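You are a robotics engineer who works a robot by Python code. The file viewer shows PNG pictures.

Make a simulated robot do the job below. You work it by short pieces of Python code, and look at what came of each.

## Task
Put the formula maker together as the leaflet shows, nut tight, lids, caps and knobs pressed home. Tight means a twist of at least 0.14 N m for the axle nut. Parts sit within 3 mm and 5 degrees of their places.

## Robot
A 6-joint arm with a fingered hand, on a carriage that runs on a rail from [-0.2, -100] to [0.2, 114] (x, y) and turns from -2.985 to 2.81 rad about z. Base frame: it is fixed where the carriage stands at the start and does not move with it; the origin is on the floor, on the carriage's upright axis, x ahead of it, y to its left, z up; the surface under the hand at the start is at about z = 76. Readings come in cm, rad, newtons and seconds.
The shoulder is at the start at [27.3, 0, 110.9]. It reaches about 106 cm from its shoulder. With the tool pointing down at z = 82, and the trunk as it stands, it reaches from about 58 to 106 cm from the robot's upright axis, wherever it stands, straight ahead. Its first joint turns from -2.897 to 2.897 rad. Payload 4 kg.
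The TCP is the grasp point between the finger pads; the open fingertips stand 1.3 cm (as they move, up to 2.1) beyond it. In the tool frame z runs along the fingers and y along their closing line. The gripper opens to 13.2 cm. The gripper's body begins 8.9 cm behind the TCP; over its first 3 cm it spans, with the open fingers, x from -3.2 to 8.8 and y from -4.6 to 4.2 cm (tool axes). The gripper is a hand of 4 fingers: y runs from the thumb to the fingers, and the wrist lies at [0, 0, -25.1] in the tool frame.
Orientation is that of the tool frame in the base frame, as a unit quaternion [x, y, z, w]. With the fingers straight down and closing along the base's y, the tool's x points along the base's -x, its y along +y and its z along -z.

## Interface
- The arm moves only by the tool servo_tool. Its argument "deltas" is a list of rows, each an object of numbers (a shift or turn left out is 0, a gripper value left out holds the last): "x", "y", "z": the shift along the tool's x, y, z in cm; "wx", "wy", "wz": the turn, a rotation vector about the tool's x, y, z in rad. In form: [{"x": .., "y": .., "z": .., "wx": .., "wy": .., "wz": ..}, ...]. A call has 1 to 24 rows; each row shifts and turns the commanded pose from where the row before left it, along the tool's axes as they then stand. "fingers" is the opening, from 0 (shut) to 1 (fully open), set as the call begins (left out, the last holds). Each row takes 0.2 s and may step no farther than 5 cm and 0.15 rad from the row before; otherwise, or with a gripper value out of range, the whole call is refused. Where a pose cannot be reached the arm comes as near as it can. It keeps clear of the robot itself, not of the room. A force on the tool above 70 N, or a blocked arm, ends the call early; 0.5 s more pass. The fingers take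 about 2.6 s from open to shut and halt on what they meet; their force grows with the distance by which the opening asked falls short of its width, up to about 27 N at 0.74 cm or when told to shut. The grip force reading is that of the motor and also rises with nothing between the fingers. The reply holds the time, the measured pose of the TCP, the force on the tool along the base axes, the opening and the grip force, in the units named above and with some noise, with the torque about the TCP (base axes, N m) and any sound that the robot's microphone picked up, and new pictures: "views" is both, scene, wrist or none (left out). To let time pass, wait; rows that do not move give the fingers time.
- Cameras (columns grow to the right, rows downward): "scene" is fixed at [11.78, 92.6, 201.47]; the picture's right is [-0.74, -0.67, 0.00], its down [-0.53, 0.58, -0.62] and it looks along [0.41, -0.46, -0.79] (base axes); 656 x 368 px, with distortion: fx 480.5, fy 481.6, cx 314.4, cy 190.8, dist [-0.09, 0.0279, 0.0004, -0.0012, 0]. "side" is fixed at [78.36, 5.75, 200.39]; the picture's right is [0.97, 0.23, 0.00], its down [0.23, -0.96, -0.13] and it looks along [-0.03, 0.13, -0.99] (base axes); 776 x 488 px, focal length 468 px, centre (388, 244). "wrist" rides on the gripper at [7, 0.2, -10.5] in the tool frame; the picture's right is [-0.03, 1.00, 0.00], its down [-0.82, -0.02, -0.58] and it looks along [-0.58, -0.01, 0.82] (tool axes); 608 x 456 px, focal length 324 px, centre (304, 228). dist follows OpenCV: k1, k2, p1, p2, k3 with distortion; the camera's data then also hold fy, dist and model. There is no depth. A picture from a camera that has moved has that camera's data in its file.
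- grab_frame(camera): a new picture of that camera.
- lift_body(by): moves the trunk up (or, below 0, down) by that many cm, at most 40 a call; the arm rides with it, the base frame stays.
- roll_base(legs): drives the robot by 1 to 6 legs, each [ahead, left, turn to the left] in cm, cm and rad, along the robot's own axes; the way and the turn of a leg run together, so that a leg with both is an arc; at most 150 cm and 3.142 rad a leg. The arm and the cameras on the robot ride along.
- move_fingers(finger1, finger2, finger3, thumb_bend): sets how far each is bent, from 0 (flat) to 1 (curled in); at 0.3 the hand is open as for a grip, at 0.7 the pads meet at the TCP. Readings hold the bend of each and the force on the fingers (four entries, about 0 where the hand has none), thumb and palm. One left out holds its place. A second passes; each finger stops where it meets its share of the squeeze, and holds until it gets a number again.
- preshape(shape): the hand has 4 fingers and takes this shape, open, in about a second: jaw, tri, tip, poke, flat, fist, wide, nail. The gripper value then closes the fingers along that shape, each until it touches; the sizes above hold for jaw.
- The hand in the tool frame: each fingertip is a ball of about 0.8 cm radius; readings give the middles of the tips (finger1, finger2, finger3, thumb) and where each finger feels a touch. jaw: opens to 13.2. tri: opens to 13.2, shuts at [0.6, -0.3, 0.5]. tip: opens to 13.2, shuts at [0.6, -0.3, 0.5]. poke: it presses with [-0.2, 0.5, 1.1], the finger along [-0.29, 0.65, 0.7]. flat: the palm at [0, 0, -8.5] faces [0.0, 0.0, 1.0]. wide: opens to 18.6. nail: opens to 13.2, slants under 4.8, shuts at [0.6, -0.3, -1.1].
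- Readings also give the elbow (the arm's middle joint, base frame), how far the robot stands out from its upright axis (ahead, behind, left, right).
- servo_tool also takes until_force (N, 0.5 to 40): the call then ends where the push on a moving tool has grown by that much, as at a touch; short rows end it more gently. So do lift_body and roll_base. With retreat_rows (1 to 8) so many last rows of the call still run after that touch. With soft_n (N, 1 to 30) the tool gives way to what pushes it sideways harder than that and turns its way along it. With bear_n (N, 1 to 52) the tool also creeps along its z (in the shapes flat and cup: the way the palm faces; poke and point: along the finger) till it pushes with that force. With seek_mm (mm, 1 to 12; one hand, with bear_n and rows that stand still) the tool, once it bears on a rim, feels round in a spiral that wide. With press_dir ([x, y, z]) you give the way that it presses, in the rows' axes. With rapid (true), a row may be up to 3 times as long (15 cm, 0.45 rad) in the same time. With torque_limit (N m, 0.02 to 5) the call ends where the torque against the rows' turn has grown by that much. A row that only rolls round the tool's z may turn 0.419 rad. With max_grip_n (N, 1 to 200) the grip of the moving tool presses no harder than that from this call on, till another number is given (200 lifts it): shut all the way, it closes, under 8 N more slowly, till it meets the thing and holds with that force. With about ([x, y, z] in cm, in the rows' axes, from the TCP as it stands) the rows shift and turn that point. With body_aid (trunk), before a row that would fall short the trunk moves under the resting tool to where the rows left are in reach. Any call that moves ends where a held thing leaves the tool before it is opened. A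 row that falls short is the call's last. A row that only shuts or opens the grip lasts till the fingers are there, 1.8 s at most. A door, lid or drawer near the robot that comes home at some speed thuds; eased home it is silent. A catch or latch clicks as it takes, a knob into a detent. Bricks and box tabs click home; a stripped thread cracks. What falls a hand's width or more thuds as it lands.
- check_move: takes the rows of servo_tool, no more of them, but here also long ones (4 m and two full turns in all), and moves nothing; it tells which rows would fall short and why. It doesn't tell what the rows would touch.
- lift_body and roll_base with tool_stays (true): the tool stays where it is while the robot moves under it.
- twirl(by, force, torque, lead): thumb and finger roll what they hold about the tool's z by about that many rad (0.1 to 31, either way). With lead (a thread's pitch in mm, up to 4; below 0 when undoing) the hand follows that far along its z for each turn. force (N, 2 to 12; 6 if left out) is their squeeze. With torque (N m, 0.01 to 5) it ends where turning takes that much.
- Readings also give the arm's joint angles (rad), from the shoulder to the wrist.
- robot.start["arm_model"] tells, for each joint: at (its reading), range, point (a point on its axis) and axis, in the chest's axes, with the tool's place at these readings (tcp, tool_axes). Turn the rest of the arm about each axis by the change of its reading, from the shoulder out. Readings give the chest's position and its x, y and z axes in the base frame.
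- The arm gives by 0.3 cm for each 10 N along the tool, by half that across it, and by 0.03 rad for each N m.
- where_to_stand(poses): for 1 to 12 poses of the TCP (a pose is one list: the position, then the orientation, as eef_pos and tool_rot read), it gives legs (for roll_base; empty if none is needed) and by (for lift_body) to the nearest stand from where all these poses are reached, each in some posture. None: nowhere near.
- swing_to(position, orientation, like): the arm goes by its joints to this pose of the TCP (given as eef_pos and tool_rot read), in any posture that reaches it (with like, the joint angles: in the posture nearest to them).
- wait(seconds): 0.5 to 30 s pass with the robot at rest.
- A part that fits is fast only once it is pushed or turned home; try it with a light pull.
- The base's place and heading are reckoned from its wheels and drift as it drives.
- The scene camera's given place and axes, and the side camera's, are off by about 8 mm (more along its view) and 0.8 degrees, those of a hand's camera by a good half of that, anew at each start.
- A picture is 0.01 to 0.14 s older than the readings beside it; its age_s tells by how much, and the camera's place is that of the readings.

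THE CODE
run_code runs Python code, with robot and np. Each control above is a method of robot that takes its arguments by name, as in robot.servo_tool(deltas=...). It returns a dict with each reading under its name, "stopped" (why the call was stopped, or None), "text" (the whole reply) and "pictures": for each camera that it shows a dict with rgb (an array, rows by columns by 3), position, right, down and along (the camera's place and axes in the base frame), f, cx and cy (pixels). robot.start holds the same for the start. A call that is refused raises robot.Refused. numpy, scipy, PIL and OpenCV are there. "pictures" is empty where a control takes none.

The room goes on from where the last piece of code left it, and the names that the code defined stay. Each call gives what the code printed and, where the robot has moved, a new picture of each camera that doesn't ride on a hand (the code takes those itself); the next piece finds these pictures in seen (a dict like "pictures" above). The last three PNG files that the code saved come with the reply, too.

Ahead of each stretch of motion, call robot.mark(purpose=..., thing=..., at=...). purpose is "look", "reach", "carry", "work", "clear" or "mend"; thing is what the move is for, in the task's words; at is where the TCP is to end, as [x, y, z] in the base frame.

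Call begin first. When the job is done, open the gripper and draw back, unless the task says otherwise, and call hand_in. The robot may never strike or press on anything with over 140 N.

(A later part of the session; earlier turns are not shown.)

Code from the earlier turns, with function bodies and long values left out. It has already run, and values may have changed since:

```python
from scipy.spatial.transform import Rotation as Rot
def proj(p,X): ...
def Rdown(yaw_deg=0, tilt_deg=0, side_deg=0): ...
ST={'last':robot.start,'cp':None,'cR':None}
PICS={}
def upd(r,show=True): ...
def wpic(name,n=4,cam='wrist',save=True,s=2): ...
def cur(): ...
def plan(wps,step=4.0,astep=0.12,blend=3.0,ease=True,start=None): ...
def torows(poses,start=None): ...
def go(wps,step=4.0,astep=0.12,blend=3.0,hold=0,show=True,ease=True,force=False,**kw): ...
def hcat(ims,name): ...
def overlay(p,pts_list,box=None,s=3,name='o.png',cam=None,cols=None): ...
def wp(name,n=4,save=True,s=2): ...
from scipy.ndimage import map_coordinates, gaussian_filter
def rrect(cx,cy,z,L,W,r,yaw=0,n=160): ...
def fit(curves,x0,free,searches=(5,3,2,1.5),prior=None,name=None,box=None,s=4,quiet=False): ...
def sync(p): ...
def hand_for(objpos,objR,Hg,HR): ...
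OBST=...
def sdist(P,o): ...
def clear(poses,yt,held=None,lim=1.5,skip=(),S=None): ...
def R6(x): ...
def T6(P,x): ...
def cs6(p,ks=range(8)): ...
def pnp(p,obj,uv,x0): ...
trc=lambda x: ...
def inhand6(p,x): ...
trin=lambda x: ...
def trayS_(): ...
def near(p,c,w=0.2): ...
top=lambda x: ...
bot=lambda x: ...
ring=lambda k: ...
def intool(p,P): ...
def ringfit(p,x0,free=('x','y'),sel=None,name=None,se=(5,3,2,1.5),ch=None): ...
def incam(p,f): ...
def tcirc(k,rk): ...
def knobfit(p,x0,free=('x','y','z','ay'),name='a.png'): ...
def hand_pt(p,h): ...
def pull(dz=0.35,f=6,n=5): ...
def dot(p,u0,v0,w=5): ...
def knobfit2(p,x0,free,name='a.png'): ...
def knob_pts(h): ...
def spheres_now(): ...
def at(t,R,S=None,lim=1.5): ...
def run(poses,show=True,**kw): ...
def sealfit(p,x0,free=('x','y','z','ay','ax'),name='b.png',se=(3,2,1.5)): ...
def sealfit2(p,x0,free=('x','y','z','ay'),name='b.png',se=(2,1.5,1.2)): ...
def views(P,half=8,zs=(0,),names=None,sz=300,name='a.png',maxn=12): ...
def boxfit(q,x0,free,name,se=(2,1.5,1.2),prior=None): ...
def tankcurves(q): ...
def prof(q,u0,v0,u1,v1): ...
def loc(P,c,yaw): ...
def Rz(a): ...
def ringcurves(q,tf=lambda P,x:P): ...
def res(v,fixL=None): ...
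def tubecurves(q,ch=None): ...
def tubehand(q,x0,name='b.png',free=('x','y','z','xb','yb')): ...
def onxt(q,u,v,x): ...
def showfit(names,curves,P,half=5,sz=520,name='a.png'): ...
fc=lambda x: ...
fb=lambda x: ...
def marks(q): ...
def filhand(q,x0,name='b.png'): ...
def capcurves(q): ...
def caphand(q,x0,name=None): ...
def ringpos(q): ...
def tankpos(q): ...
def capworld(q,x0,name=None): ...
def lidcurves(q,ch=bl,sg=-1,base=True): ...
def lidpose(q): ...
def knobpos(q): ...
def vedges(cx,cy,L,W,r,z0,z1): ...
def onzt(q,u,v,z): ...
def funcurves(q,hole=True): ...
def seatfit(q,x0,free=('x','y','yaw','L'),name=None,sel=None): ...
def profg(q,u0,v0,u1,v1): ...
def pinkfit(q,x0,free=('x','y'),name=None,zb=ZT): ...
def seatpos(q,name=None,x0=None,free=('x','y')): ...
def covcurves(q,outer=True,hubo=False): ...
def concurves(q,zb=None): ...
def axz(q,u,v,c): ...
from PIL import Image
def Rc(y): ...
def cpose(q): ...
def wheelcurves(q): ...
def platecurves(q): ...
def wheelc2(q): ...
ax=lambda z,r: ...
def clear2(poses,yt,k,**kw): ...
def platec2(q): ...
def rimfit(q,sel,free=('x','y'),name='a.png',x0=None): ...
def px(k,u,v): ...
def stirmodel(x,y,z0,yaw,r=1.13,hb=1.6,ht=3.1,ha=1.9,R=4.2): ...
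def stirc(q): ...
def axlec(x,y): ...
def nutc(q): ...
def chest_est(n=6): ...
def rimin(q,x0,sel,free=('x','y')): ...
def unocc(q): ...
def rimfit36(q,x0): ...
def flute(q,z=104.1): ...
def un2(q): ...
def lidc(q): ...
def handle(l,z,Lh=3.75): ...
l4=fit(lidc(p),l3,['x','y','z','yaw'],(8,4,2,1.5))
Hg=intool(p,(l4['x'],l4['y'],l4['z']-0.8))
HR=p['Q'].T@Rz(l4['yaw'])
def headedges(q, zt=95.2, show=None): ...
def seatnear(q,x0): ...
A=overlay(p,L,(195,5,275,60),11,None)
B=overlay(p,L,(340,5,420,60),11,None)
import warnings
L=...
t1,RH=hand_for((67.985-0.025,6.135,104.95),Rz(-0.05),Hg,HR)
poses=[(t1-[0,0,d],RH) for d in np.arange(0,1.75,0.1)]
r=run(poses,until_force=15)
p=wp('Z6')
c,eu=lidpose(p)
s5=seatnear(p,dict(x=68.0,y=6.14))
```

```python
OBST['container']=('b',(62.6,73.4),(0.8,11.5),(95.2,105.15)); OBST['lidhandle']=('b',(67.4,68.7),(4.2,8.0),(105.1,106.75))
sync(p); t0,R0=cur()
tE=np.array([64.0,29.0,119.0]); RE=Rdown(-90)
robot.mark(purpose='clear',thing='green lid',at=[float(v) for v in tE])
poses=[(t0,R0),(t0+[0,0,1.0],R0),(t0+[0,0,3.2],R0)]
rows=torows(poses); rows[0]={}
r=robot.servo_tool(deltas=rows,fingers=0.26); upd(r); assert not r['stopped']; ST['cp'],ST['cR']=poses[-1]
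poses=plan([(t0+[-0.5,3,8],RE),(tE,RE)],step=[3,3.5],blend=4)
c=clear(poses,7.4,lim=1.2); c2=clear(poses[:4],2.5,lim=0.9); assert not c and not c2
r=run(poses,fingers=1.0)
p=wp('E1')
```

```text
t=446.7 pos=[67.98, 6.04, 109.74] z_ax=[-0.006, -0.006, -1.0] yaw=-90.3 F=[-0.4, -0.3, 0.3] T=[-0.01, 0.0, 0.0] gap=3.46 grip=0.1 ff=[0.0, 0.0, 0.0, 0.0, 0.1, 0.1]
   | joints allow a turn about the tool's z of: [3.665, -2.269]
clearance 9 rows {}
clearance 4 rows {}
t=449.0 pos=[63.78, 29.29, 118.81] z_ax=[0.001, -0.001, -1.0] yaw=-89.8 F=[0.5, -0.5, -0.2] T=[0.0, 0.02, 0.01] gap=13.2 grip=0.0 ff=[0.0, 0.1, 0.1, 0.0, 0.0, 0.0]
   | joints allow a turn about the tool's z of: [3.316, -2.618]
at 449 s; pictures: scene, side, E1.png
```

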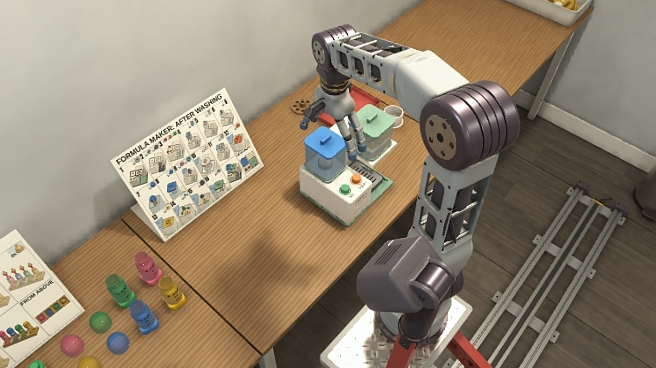

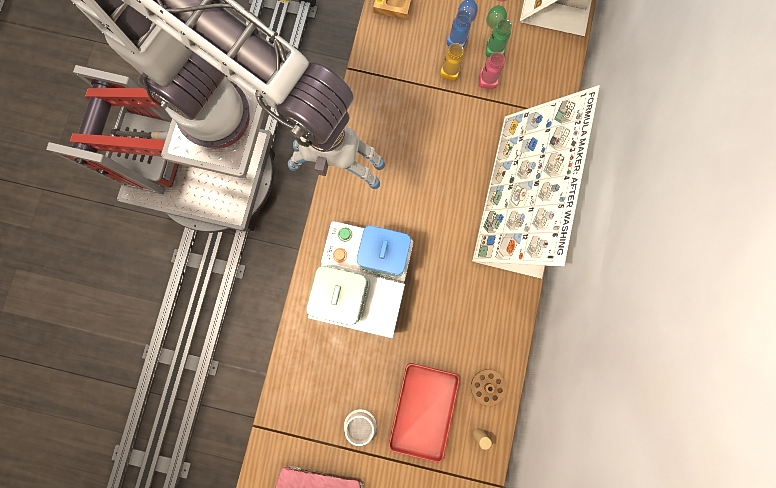

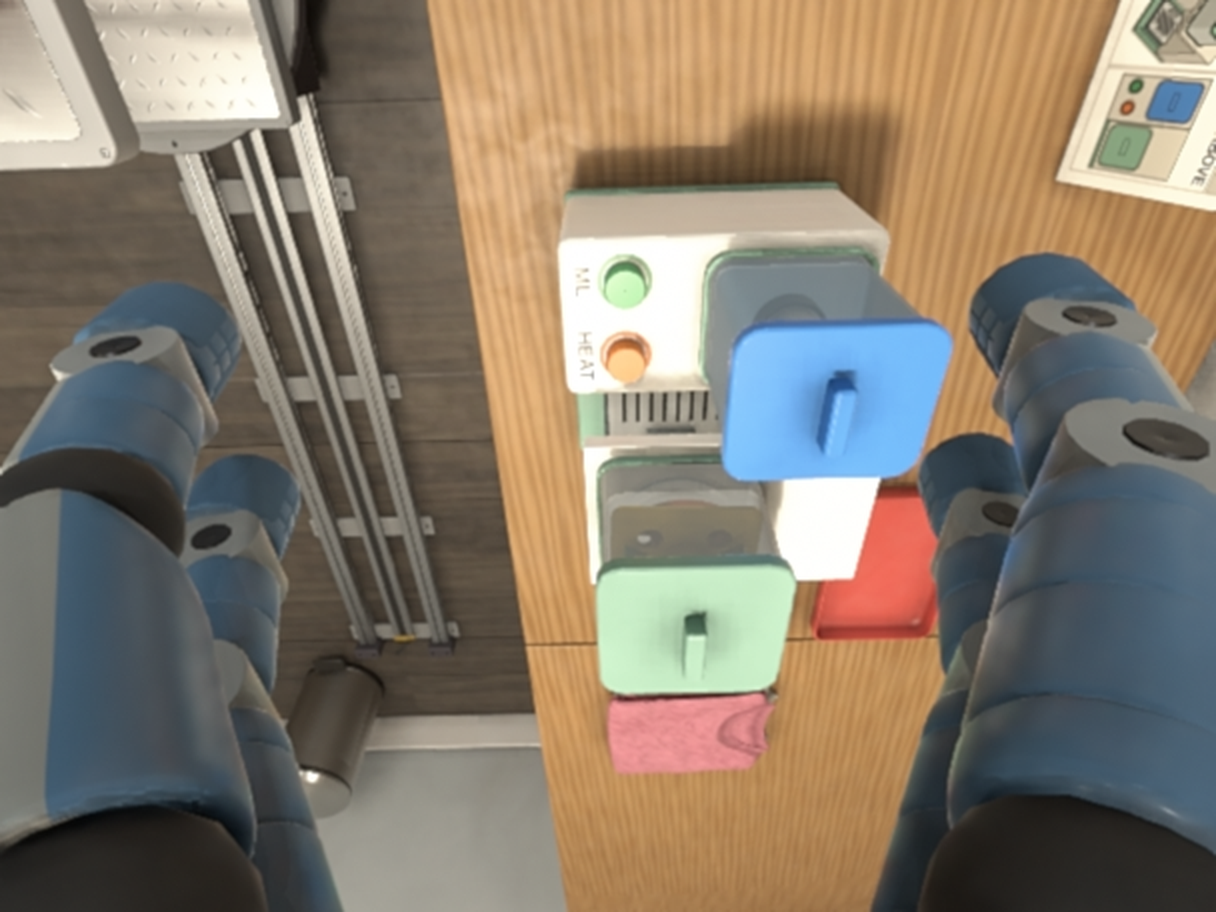

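```python
def lidfull(q,x0,ch):
    def f(dz):
        def g(x):
            P=rrect(0,0,dz,x['L'],x['W'],1.5,0,n=200); R=Rot.from_euler('xyz',[x['a'],x['b'],x['yaw']],degrees=True).as_matrix(); return P@R.T+[x['x'],x['y'],x['z']]
        return g
    return fit([dict(p=q,f=f(0),chan=ch,sign=-1,thr=5,sel=lambda P,x:P[:,1]<x['y']+x['W']/2-1.5),dict(p=q,f=f(-0.8),chan=ch,sign=-1,thr=5,sel=lambda P,x:P[:,1]>x['y']+x['W']/2-0.1)],x0,['x','y','z','yaw','a','b'],(4,3,2,1.5))
gl=lidfull(p,dict(x=68.05,y=6.12,z=105.1,yaw=0,a=0,b=0,L=10.63,W=10.63),[-1,1,0])
bl_=lidfull(p,dict(x=75.25,y=18.05,z=100.65,yaw=0,a=0,b=0,L=10.63,W=9.03),[-1,0,1])
s6=seatnear(p,dict(x=68.0,y=6.14))
overlay(p,[rrect(gl['x'],gl['y'],gl['z'],10.63,10.63,1.5,gl['yaw']),rrect(bl_['x'],bl_['y'],bl_['z'],10.63,9.03,1.5,bl_['yaw']),rrect(s6['x'],s6['y'],95.8,10.8,10.8,1.7,0)],(265,80,490,360),4.2,'a.png')
sd=wpic('SDend',cam='side',save=False); sc=wpic('SCend',cam='scene',save=False)
a=robot.start['pictures']['side']['rgb']; hcat([Image.fromarray(a[0:488,250:620]).resize((740,976),Image.LANCZOS),Image.fromarray(sd['rgb'][0:488,250:620]).resize((740,976),Image.LANCZOS)],'b.png')
Image.fromarray(sc['rgb'][95:235,285:425]).resize((1120,1120),Image.LANCZOS).save('c.png')
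```

```text
{'x': 68.05, 'y': 6.288, 'z': 105.258, 'yaw': -0.383, 'a': -0.797, 'b': -0.192} n [140, 38] med 0.11
{'x': 75.053, 'y': 18.177, 'z': 100.74, 'yaw': 0.134, 'a': 0.771, 'b': -0.523} n [140, 43] med 0.17
{'x': 68.187, 'y': 6.605} n [66] med 0.1
at 449 s; pictures: a.png, b.png, c.png
```

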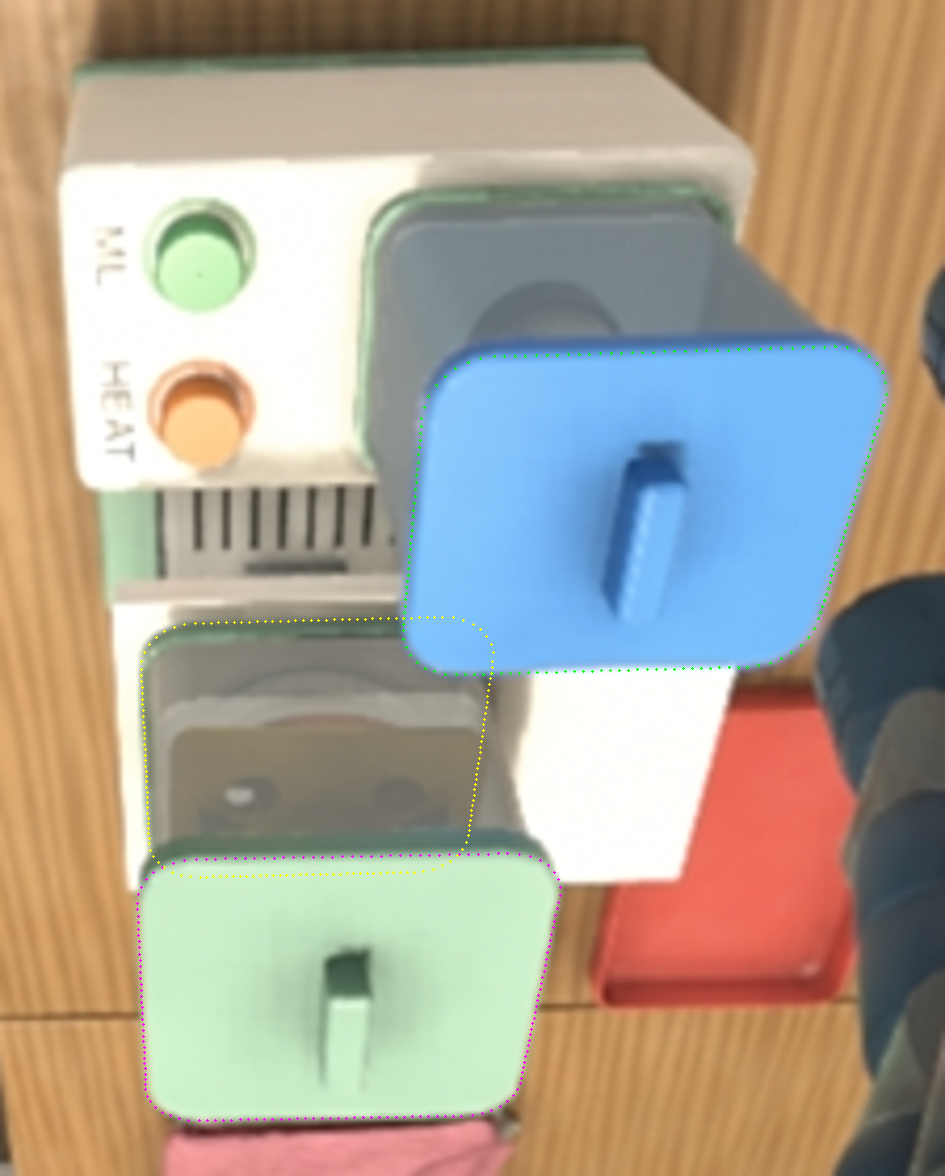

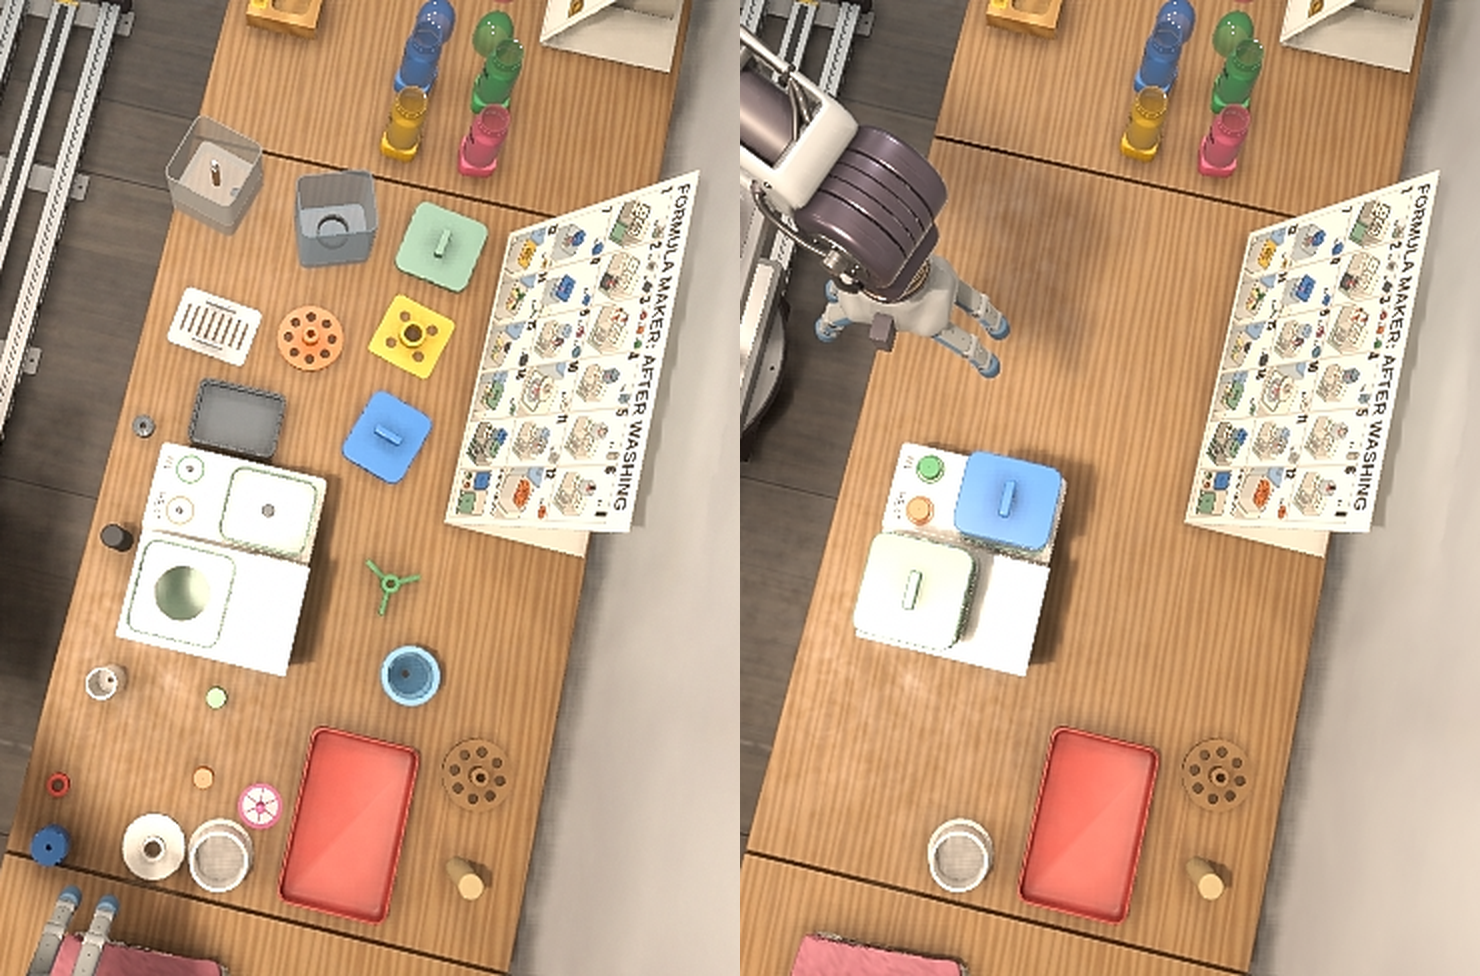

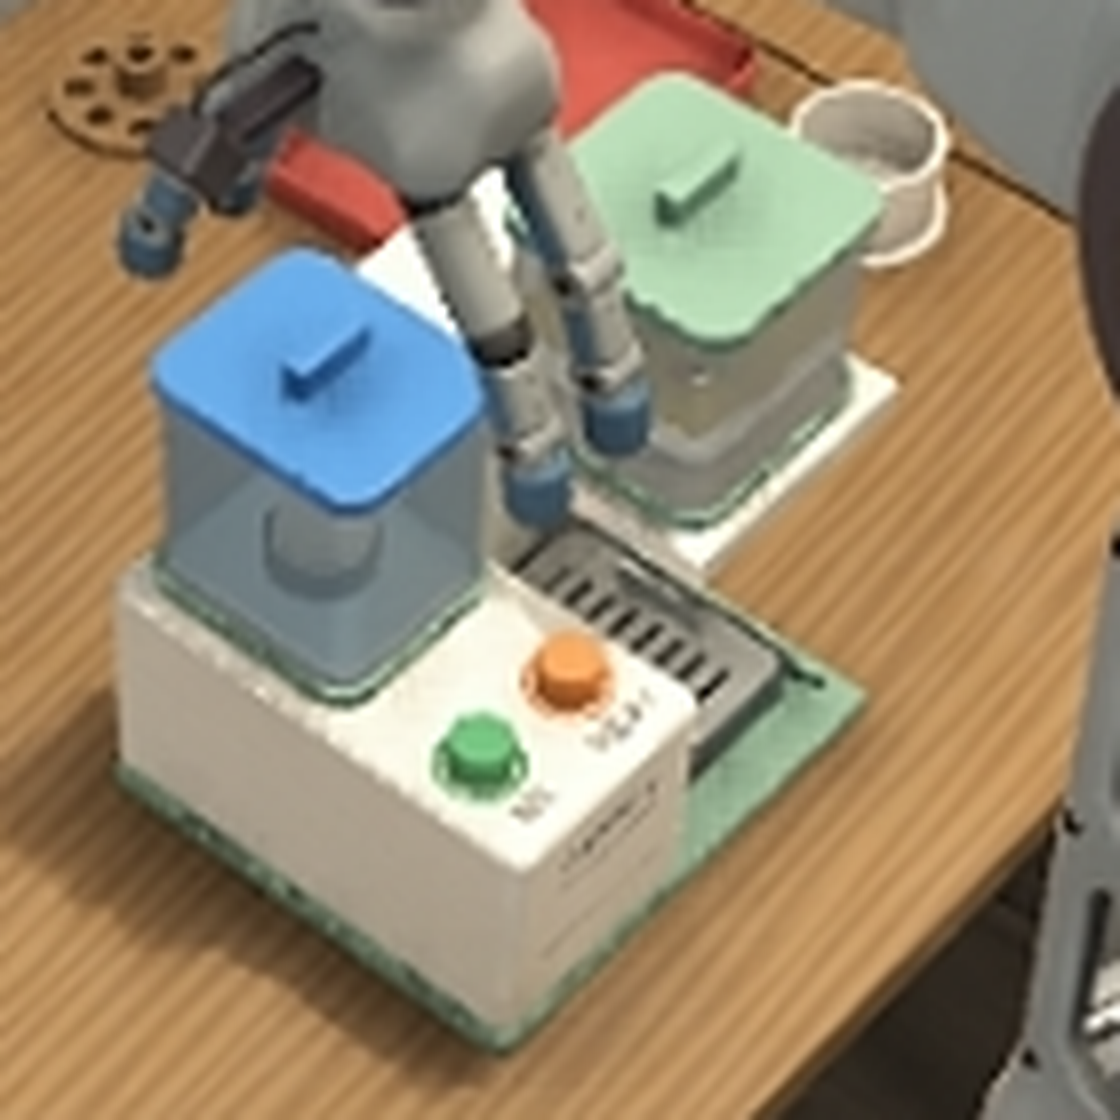

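Request:
hand_in()

```text
Handed in.
```

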